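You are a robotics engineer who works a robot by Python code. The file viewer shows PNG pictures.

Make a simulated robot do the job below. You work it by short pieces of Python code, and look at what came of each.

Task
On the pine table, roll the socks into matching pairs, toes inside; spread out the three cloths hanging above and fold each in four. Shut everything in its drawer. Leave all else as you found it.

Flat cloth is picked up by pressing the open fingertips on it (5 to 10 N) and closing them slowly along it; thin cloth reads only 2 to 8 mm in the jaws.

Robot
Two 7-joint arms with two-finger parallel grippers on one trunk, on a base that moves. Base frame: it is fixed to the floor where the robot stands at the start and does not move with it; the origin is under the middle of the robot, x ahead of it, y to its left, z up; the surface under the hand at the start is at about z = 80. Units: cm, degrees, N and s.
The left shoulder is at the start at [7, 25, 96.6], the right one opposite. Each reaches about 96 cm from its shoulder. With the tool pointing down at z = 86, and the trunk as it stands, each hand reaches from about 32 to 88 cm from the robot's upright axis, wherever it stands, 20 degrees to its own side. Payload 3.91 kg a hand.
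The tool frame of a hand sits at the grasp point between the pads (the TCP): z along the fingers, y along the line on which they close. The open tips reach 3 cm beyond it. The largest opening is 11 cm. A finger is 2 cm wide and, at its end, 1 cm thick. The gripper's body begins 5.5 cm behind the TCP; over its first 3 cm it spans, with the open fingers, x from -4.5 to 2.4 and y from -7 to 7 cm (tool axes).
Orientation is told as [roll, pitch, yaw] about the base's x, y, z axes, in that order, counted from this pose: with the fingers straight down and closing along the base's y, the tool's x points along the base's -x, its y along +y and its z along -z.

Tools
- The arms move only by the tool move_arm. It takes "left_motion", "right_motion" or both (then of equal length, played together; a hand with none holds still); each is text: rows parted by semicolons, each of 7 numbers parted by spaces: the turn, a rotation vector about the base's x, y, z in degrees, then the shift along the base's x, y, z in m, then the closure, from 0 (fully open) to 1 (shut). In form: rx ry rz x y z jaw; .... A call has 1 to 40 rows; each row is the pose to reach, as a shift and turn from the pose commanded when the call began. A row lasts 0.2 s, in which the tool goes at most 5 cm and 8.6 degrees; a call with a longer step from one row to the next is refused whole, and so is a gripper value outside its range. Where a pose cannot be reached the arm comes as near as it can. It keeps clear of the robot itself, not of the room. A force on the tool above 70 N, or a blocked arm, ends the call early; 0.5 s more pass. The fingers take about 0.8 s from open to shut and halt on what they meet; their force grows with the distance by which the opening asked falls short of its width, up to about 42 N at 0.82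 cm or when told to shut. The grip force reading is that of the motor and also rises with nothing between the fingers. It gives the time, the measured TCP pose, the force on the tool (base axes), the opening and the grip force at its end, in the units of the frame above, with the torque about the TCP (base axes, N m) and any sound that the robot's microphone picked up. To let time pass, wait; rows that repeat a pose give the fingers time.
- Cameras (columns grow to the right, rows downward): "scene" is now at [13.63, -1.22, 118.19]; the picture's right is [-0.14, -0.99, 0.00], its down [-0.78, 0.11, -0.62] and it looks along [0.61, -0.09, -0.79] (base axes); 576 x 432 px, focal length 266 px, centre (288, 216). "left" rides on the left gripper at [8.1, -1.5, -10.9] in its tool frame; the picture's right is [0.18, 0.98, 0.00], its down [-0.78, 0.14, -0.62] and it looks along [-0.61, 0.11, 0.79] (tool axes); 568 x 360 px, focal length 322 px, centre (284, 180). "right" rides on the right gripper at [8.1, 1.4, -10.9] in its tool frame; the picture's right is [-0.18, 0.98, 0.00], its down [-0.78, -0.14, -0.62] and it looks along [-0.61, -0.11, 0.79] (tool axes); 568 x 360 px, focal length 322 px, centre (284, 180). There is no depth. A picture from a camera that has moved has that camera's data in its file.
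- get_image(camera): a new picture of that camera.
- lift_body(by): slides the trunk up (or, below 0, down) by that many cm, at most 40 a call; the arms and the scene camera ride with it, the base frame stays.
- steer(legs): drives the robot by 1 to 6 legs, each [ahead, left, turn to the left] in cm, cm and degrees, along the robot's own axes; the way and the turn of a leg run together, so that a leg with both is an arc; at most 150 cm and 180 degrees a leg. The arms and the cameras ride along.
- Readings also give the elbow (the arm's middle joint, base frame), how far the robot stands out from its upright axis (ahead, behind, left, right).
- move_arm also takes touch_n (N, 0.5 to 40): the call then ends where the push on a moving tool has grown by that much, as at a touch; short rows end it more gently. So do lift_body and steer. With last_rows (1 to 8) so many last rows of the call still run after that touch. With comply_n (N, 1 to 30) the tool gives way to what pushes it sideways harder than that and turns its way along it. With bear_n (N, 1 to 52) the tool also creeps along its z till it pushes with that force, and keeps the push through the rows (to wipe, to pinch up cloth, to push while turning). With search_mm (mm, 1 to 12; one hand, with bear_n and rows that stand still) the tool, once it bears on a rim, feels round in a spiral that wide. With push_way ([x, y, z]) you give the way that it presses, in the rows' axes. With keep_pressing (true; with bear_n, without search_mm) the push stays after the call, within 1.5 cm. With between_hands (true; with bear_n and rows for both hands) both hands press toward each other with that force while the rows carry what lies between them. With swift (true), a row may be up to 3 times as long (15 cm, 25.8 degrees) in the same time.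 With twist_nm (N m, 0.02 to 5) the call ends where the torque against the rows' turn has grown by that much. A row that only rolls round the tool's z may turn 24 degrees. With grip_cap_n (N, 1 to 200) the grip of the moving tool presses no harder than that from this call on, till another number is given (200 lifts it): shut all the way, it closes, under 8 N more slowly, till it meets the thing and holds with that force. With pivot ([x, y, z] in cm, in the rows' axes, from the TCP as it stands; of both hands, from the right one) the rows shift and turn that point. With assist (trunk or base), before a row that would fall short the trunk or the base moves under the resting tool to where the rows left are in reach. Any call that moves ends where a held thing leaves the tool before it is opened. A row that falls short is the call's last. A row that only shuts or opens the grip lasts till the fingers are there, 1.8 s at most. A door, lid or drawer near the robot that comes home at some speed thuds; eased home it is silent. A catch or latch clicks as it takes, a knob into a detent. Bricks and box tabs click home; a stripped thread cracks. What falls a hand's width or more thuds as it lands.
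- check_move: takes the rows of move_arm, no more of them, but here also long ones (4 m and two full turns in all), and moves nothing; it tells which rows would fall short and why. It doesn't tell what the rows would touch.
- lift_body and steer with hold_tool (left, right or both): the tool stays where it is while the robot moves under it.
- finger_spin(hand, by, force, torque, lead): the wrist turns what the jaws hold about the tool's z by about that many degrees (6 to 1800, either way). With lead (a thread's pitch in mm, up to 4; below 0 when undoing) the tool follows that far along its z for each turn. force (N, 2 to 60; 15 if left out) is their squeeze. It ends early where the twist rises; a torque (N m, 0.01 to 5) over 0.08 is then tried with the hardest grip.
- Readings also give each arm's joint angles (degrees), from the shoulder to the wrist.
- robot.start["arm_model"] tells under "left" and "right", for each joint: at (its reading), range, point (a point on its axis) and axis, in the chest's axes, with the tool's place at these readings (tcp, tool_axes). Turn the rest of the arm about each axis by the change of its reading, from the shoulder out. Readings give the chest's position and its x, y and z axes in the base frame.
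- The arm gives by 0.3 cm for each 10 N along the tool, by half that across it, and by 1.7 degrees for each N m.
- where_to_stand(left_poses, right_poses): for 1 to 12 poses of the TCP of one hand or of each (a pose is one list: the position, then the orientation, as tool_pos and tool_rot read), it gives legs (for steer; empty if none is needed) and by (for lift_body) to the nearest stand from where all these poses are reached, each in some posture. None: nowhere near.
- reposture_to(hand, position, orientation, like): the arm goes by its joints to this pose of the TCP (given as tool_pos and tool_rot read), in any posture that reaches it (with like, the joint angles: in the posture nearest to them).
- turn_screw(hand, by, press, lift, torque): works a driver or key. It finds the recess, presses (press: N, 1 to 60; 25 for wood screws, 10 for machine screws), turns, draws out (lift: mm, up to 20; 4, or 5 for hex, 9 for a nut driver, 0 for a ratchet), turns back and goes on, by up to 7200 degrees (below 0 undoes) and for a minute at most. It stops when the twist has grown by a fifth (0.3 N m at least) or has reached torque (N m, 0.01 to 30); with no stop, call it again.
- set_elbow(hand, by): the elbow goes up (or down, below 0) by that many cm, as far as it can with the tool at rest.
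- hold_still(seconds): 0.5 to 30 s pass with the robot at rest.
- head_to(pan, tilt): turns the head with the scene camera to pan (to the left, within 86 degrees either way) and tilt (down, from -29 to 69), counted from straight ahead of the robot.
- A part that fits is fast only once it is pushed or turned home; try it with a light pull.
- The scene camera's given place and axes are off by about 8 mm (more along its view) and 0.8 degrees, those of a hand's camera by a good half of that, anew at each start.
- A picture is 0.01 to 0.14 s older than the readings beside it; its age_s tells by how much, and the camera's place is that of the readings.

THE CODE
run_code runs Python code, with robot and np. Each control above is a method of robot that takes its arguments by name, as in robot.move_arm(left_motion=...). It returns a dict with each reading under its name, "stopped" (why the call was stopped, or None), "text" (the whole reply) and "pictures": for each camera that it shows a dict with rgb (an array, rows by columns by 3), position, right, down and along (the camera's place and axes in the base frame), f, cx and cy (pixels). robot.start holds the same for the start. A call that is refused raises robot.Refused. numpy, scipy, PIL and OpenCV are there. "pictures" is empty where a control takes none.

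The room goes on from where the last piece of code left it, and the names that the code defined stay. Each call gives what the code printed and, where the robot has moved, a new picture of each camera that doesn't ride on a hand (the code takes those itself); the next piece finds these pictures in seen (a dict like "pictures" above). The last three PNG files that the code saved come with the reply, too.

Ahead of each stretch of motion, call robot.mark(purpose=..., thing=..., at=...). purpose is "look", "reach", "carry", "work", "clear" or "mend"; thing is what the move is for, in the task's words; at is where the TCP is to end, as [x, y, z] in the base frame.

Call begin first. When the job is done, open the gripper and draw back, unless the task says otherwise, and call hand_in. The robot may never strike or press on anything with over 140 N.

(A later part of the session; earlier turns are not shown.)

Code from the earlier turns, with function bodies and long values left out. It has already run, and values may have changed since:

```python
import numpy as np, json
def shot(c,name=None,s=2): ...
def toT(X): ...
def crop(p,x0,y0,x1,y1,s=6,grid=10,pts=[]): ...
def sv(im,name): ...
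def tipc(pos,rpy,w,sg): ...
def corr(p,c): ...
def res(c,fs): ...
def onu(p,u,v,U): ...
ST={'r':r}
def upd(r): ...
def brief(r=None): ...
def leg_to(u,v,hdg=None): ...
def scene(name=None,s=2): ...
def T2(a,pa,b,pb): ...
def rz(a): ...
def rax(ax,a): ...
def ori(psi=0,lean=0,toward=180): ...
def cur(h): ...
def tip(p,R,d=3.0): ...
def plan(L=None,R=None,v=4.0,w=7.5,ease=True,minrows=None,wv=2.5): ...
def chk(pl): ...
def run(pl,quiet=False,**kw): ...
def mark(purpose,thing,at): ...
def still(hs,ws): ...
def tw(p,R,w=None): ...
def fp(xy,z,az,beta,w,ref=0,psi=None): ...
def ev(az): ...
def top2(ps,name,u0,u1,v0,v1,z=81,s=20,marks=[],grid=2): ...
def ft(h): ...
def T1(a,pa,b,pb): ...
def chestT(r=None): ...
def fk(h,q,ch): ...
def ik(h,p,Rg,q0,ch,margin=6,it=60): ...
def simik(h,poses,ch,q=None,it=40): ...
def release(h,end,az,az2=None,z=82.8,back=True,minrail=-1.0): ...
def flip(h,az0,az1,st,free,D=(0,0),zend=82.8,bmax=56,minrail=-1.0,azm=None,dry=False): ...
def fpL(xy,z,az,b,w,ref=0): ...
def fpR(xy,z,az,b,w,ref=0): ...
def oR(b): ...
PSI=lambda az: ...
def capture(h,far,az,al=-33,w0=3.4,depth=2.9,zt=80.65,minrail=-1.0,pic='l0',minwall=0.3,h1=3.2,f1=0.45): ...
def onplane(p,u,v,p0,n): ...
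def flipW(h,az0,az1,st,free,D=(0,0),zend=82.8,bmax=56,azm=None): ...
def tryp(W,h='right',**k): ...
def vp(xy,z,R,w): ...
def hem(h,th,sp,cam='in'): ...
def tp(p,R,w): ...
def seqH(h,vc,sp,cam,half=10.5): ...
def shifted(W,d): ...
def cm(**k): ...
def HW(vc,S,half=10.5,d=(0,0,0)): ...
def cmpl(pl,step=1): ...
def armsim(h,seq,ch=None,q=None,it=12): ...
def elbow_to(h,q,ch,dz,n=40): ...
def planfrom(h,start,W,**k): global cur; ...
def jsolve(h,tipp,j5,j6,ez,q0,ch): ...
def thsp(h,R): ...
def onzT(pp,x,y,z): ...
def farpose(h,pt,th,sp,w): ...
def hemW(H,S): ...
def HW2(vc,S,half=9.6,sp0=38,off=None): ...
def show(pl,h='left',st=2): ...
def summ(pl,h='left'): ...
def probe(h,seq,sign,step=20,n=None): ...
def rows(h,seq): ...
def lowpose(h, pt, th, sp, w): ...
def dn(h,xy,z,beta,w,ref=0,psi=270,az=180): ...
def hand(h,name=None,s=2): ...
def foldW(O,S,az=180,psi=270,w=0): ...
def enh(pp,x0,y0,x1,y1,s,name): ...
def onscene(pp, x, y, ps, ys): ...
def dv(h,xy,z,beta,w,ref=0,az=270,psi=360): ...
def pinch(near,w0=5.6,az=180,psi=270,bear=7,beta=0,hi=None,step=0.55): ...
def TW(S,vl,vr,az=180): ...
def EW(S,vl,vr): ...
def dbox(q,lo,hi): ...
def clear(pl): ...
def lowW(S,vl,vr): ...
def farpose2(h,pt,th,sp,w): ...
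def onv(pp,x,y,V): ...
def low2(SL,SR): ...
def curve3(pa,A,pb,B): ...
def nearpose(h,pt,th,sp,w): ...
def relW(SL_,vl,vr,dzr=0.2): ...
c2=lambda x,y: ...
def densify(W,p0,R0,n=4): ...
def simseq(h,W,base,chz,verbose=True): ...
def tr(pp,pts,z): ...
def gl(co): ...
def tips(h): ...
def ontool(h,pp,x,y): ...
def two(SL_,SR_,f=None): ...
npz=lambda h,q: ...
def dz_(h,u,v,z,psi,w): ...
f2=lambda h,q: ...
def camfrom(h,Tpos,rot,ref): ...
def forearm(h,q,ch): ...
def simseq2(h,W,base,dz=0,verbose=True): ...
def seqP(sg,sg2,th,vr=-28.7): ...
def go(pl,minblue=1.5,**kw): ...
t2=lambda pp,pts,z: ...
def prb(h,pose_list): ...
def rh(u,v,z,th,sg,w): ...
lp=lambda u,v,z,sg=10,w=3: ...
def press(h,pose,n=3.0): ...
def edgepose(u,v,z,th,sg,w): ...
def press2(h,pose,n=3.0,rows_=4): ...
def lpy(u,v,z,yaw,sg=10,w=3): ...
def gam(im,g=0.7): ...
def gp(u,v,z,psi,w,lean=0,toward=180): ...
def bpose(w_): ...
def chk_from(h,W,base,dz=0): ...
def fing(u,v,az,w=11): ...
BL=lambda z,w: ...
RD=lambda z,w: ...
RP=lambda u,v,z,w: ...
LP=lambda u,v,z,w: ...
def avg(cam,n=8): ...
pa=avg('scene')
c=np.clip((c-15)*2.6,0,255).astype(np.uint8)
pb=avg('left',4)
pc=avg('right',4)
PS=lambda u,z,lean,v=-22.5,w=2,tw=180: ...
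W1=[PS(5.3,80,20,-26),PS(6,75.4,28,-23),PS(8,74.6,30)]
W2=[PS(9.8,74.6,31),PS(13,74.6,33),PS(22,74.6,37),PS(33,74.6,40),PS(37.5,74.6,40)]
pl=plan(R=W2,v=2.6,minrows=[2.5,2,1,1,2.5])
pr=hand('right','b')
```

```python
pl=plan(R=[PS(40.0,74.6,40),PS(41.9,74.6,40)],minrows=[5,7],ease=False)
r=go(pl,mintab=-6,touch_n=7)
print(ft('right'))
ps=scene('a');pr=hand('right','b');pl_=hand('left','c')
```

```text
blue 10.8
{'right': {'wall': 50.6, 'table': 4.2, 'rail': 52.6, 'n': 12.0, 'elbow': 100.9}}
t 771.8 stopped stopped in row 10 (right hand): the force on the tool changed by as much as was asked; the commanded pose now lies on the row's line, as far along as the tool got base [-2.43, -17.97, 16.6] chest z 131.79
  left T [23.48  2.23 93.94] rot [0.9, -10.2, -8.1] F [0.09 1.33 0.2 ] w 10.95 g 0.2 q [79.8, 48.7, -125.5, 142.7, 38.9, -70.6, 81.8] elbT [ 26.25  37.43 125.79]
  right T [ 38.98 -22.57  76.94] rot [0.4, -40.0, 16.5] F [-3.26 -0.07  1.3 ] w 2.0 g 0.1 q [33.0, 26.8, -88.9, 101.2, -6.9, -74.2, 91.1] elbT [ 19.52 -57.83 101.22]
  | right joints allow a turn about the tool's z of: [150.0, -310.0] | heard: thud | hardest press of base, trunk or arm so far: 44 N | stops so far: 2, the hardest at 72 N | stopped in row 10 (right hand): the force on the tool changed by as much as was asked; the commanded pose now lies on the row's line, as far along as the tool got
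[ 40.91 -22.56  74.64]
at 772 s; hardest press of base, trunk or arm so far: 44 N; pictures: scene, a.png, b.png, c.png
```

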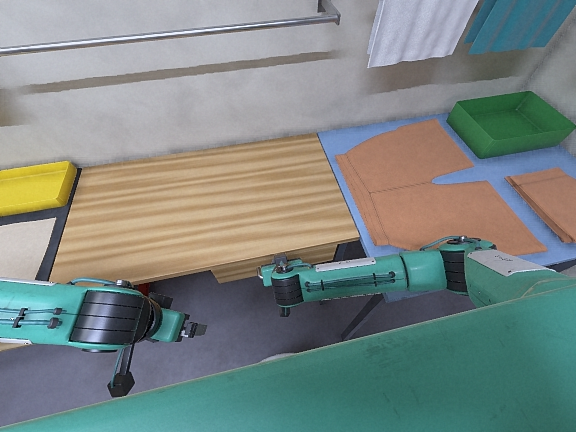

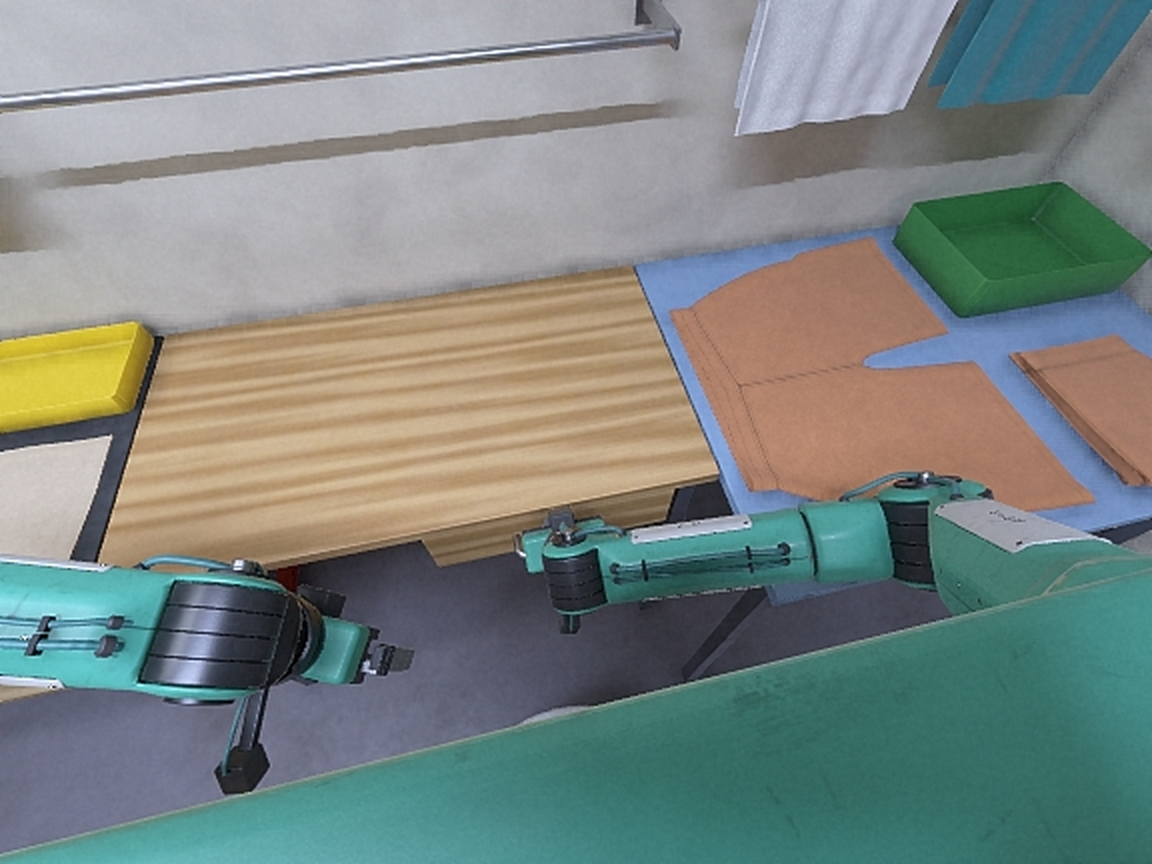

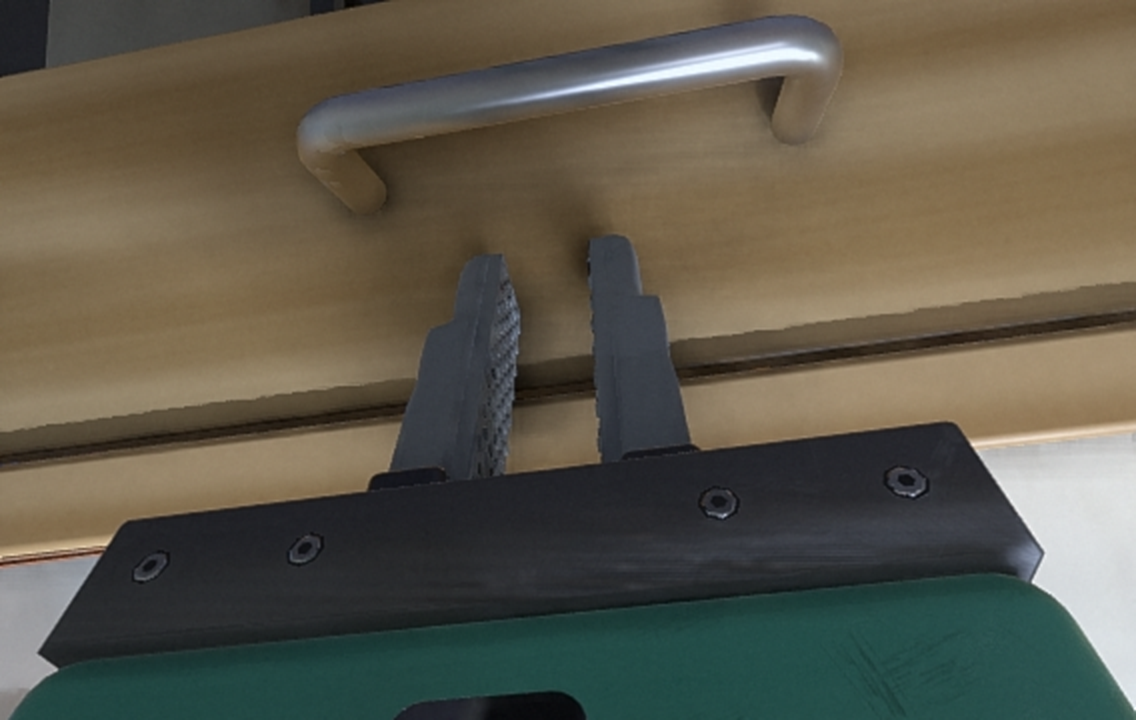

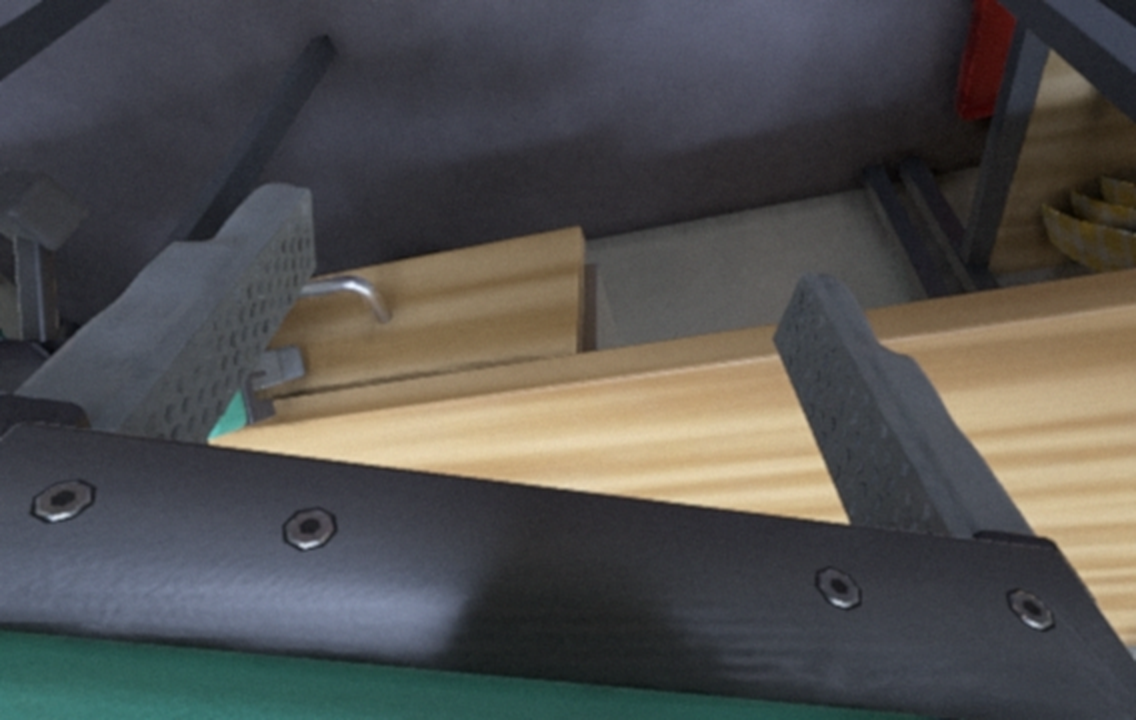

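```python
W=[PS(37,74.9,39,w=3),PS(28,78,28,-25,7),PS(22,84,14,-29,11)]
mark('clear','drawer',W[-1][0])
r=go(plan(R=W,v=3.2,minrows=[2,1,1]),mintab=-6)
ps=scene('a');pr=hand('right','b');pl_=hand('left','c')
```

```text
blue 10.9
{'right': {'wall': 52.5, 'table': 5.0, 'rail': 54.1, 'n': 9.0, 'elbow': 100.6}}
t 774.2 stopped None base [-2.43, -17.97, 16.6] chest z 131.81
  left T [23.48  2.2  93.94] rot [0.9, -10.2, -8.1] F [-0.17  1.51  0.2 ] w 10.95 g 0.2 q [79.8, 48.7, -125.5, 142.7, 38.9, -70.6, 81.8] elbT [ 26.25  37.43 125.79]
  right T [ 21.25 -29.03  86.85] rot [0.0, -14.5, 16.7] F [ 0.6  -0.08  0.8 ] w 11.0 g 0.2 q [28.0, 40.5, -85.4, 134.1, 16.4, -94.4, 87.8] elbT [ 14.53 -66.07 103.9 ]
  | right joints allow a turn about the tool's z of: [160.0, -310.0] | hardest press of base, trunk or arm so far: 44 N | stops so far: 2, the hardest at 72 N
at 774 s; hardest press of base, trunk or arm so far: 44 N; pictures: scene, a.png, b.png, c.png
```

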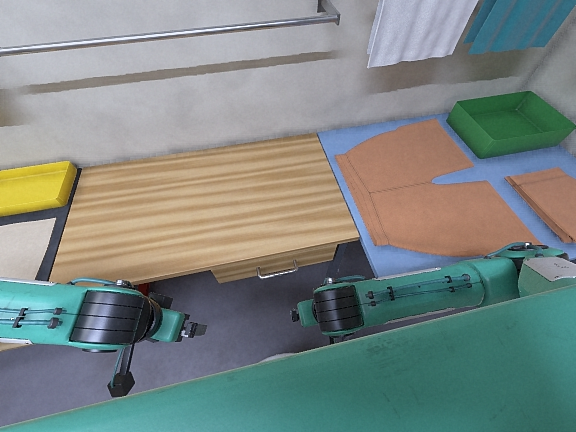

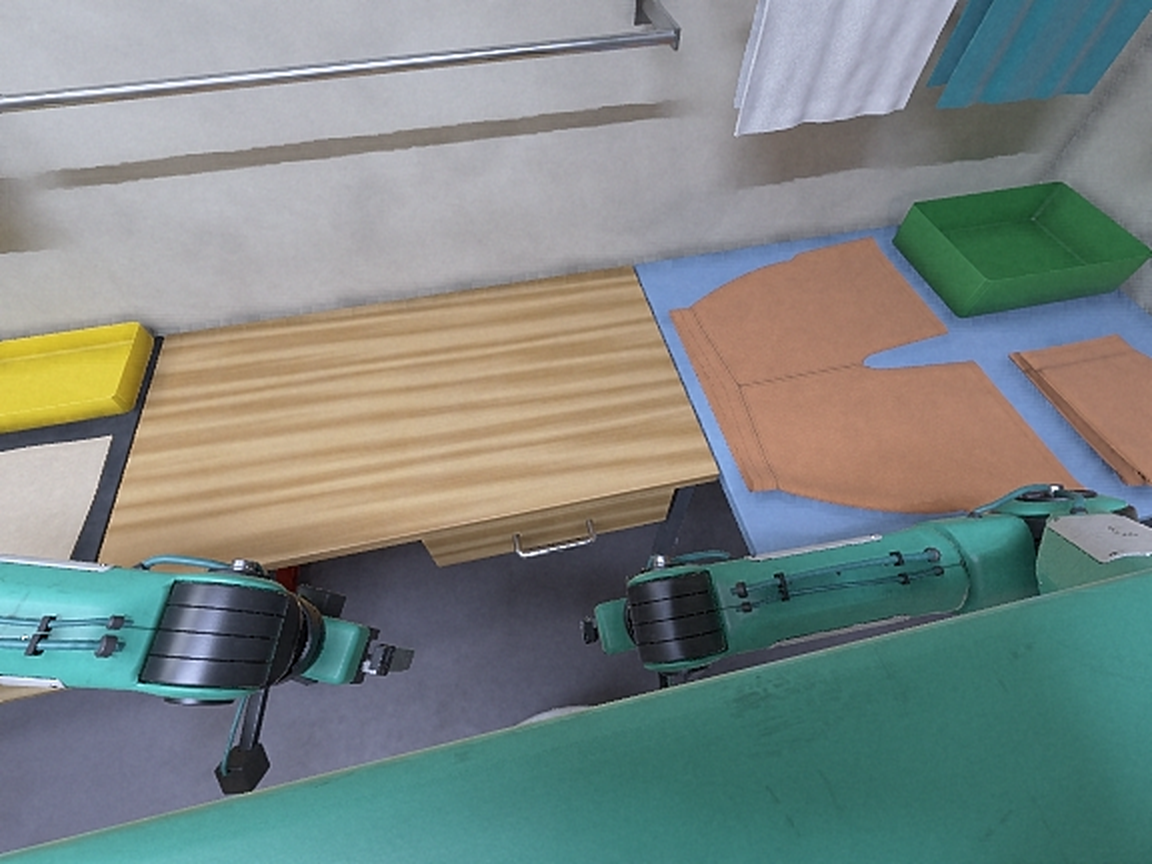

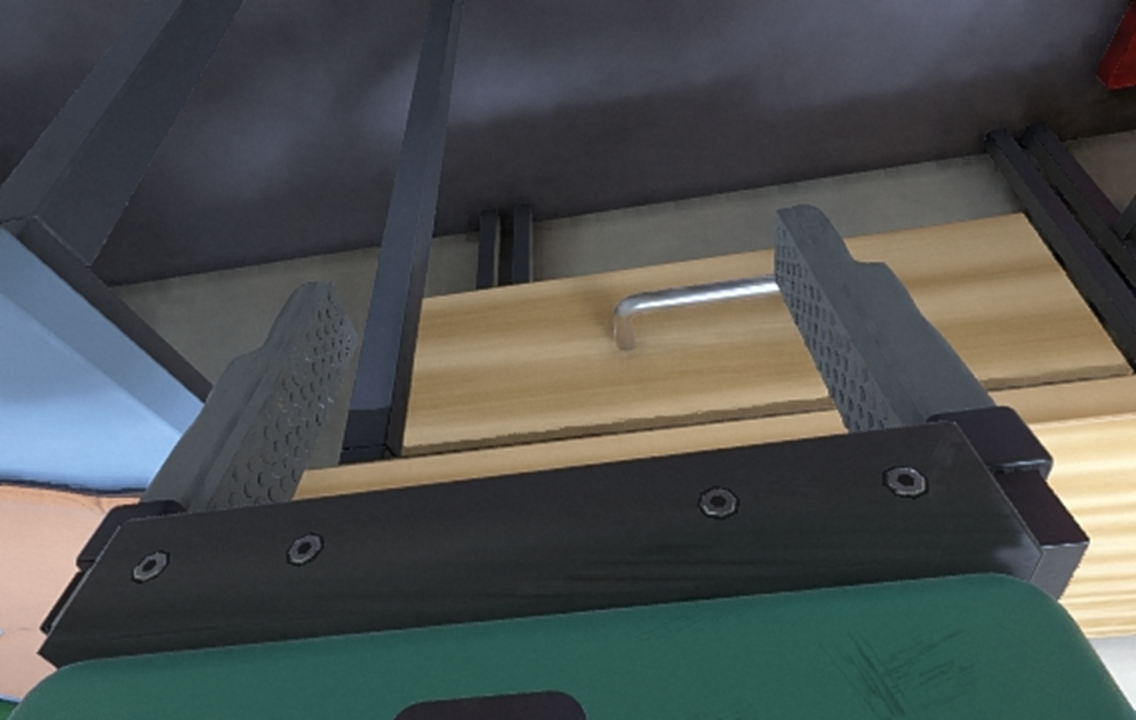

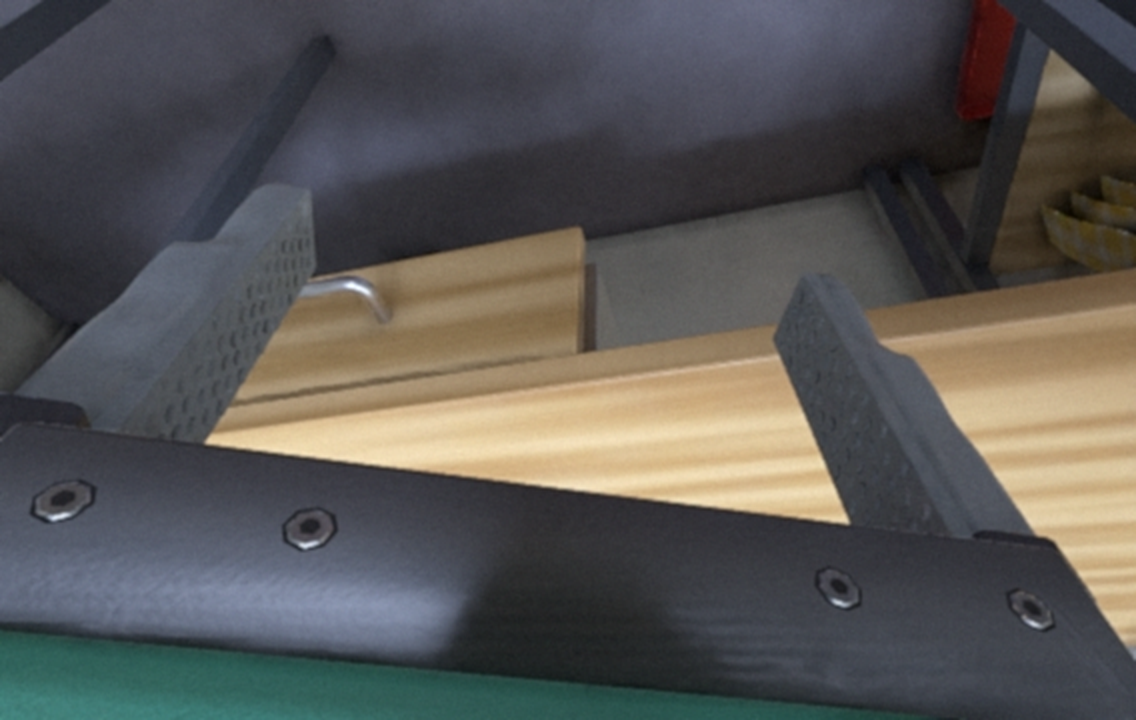

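Request:
hand_in()

```text
Handed in.
```

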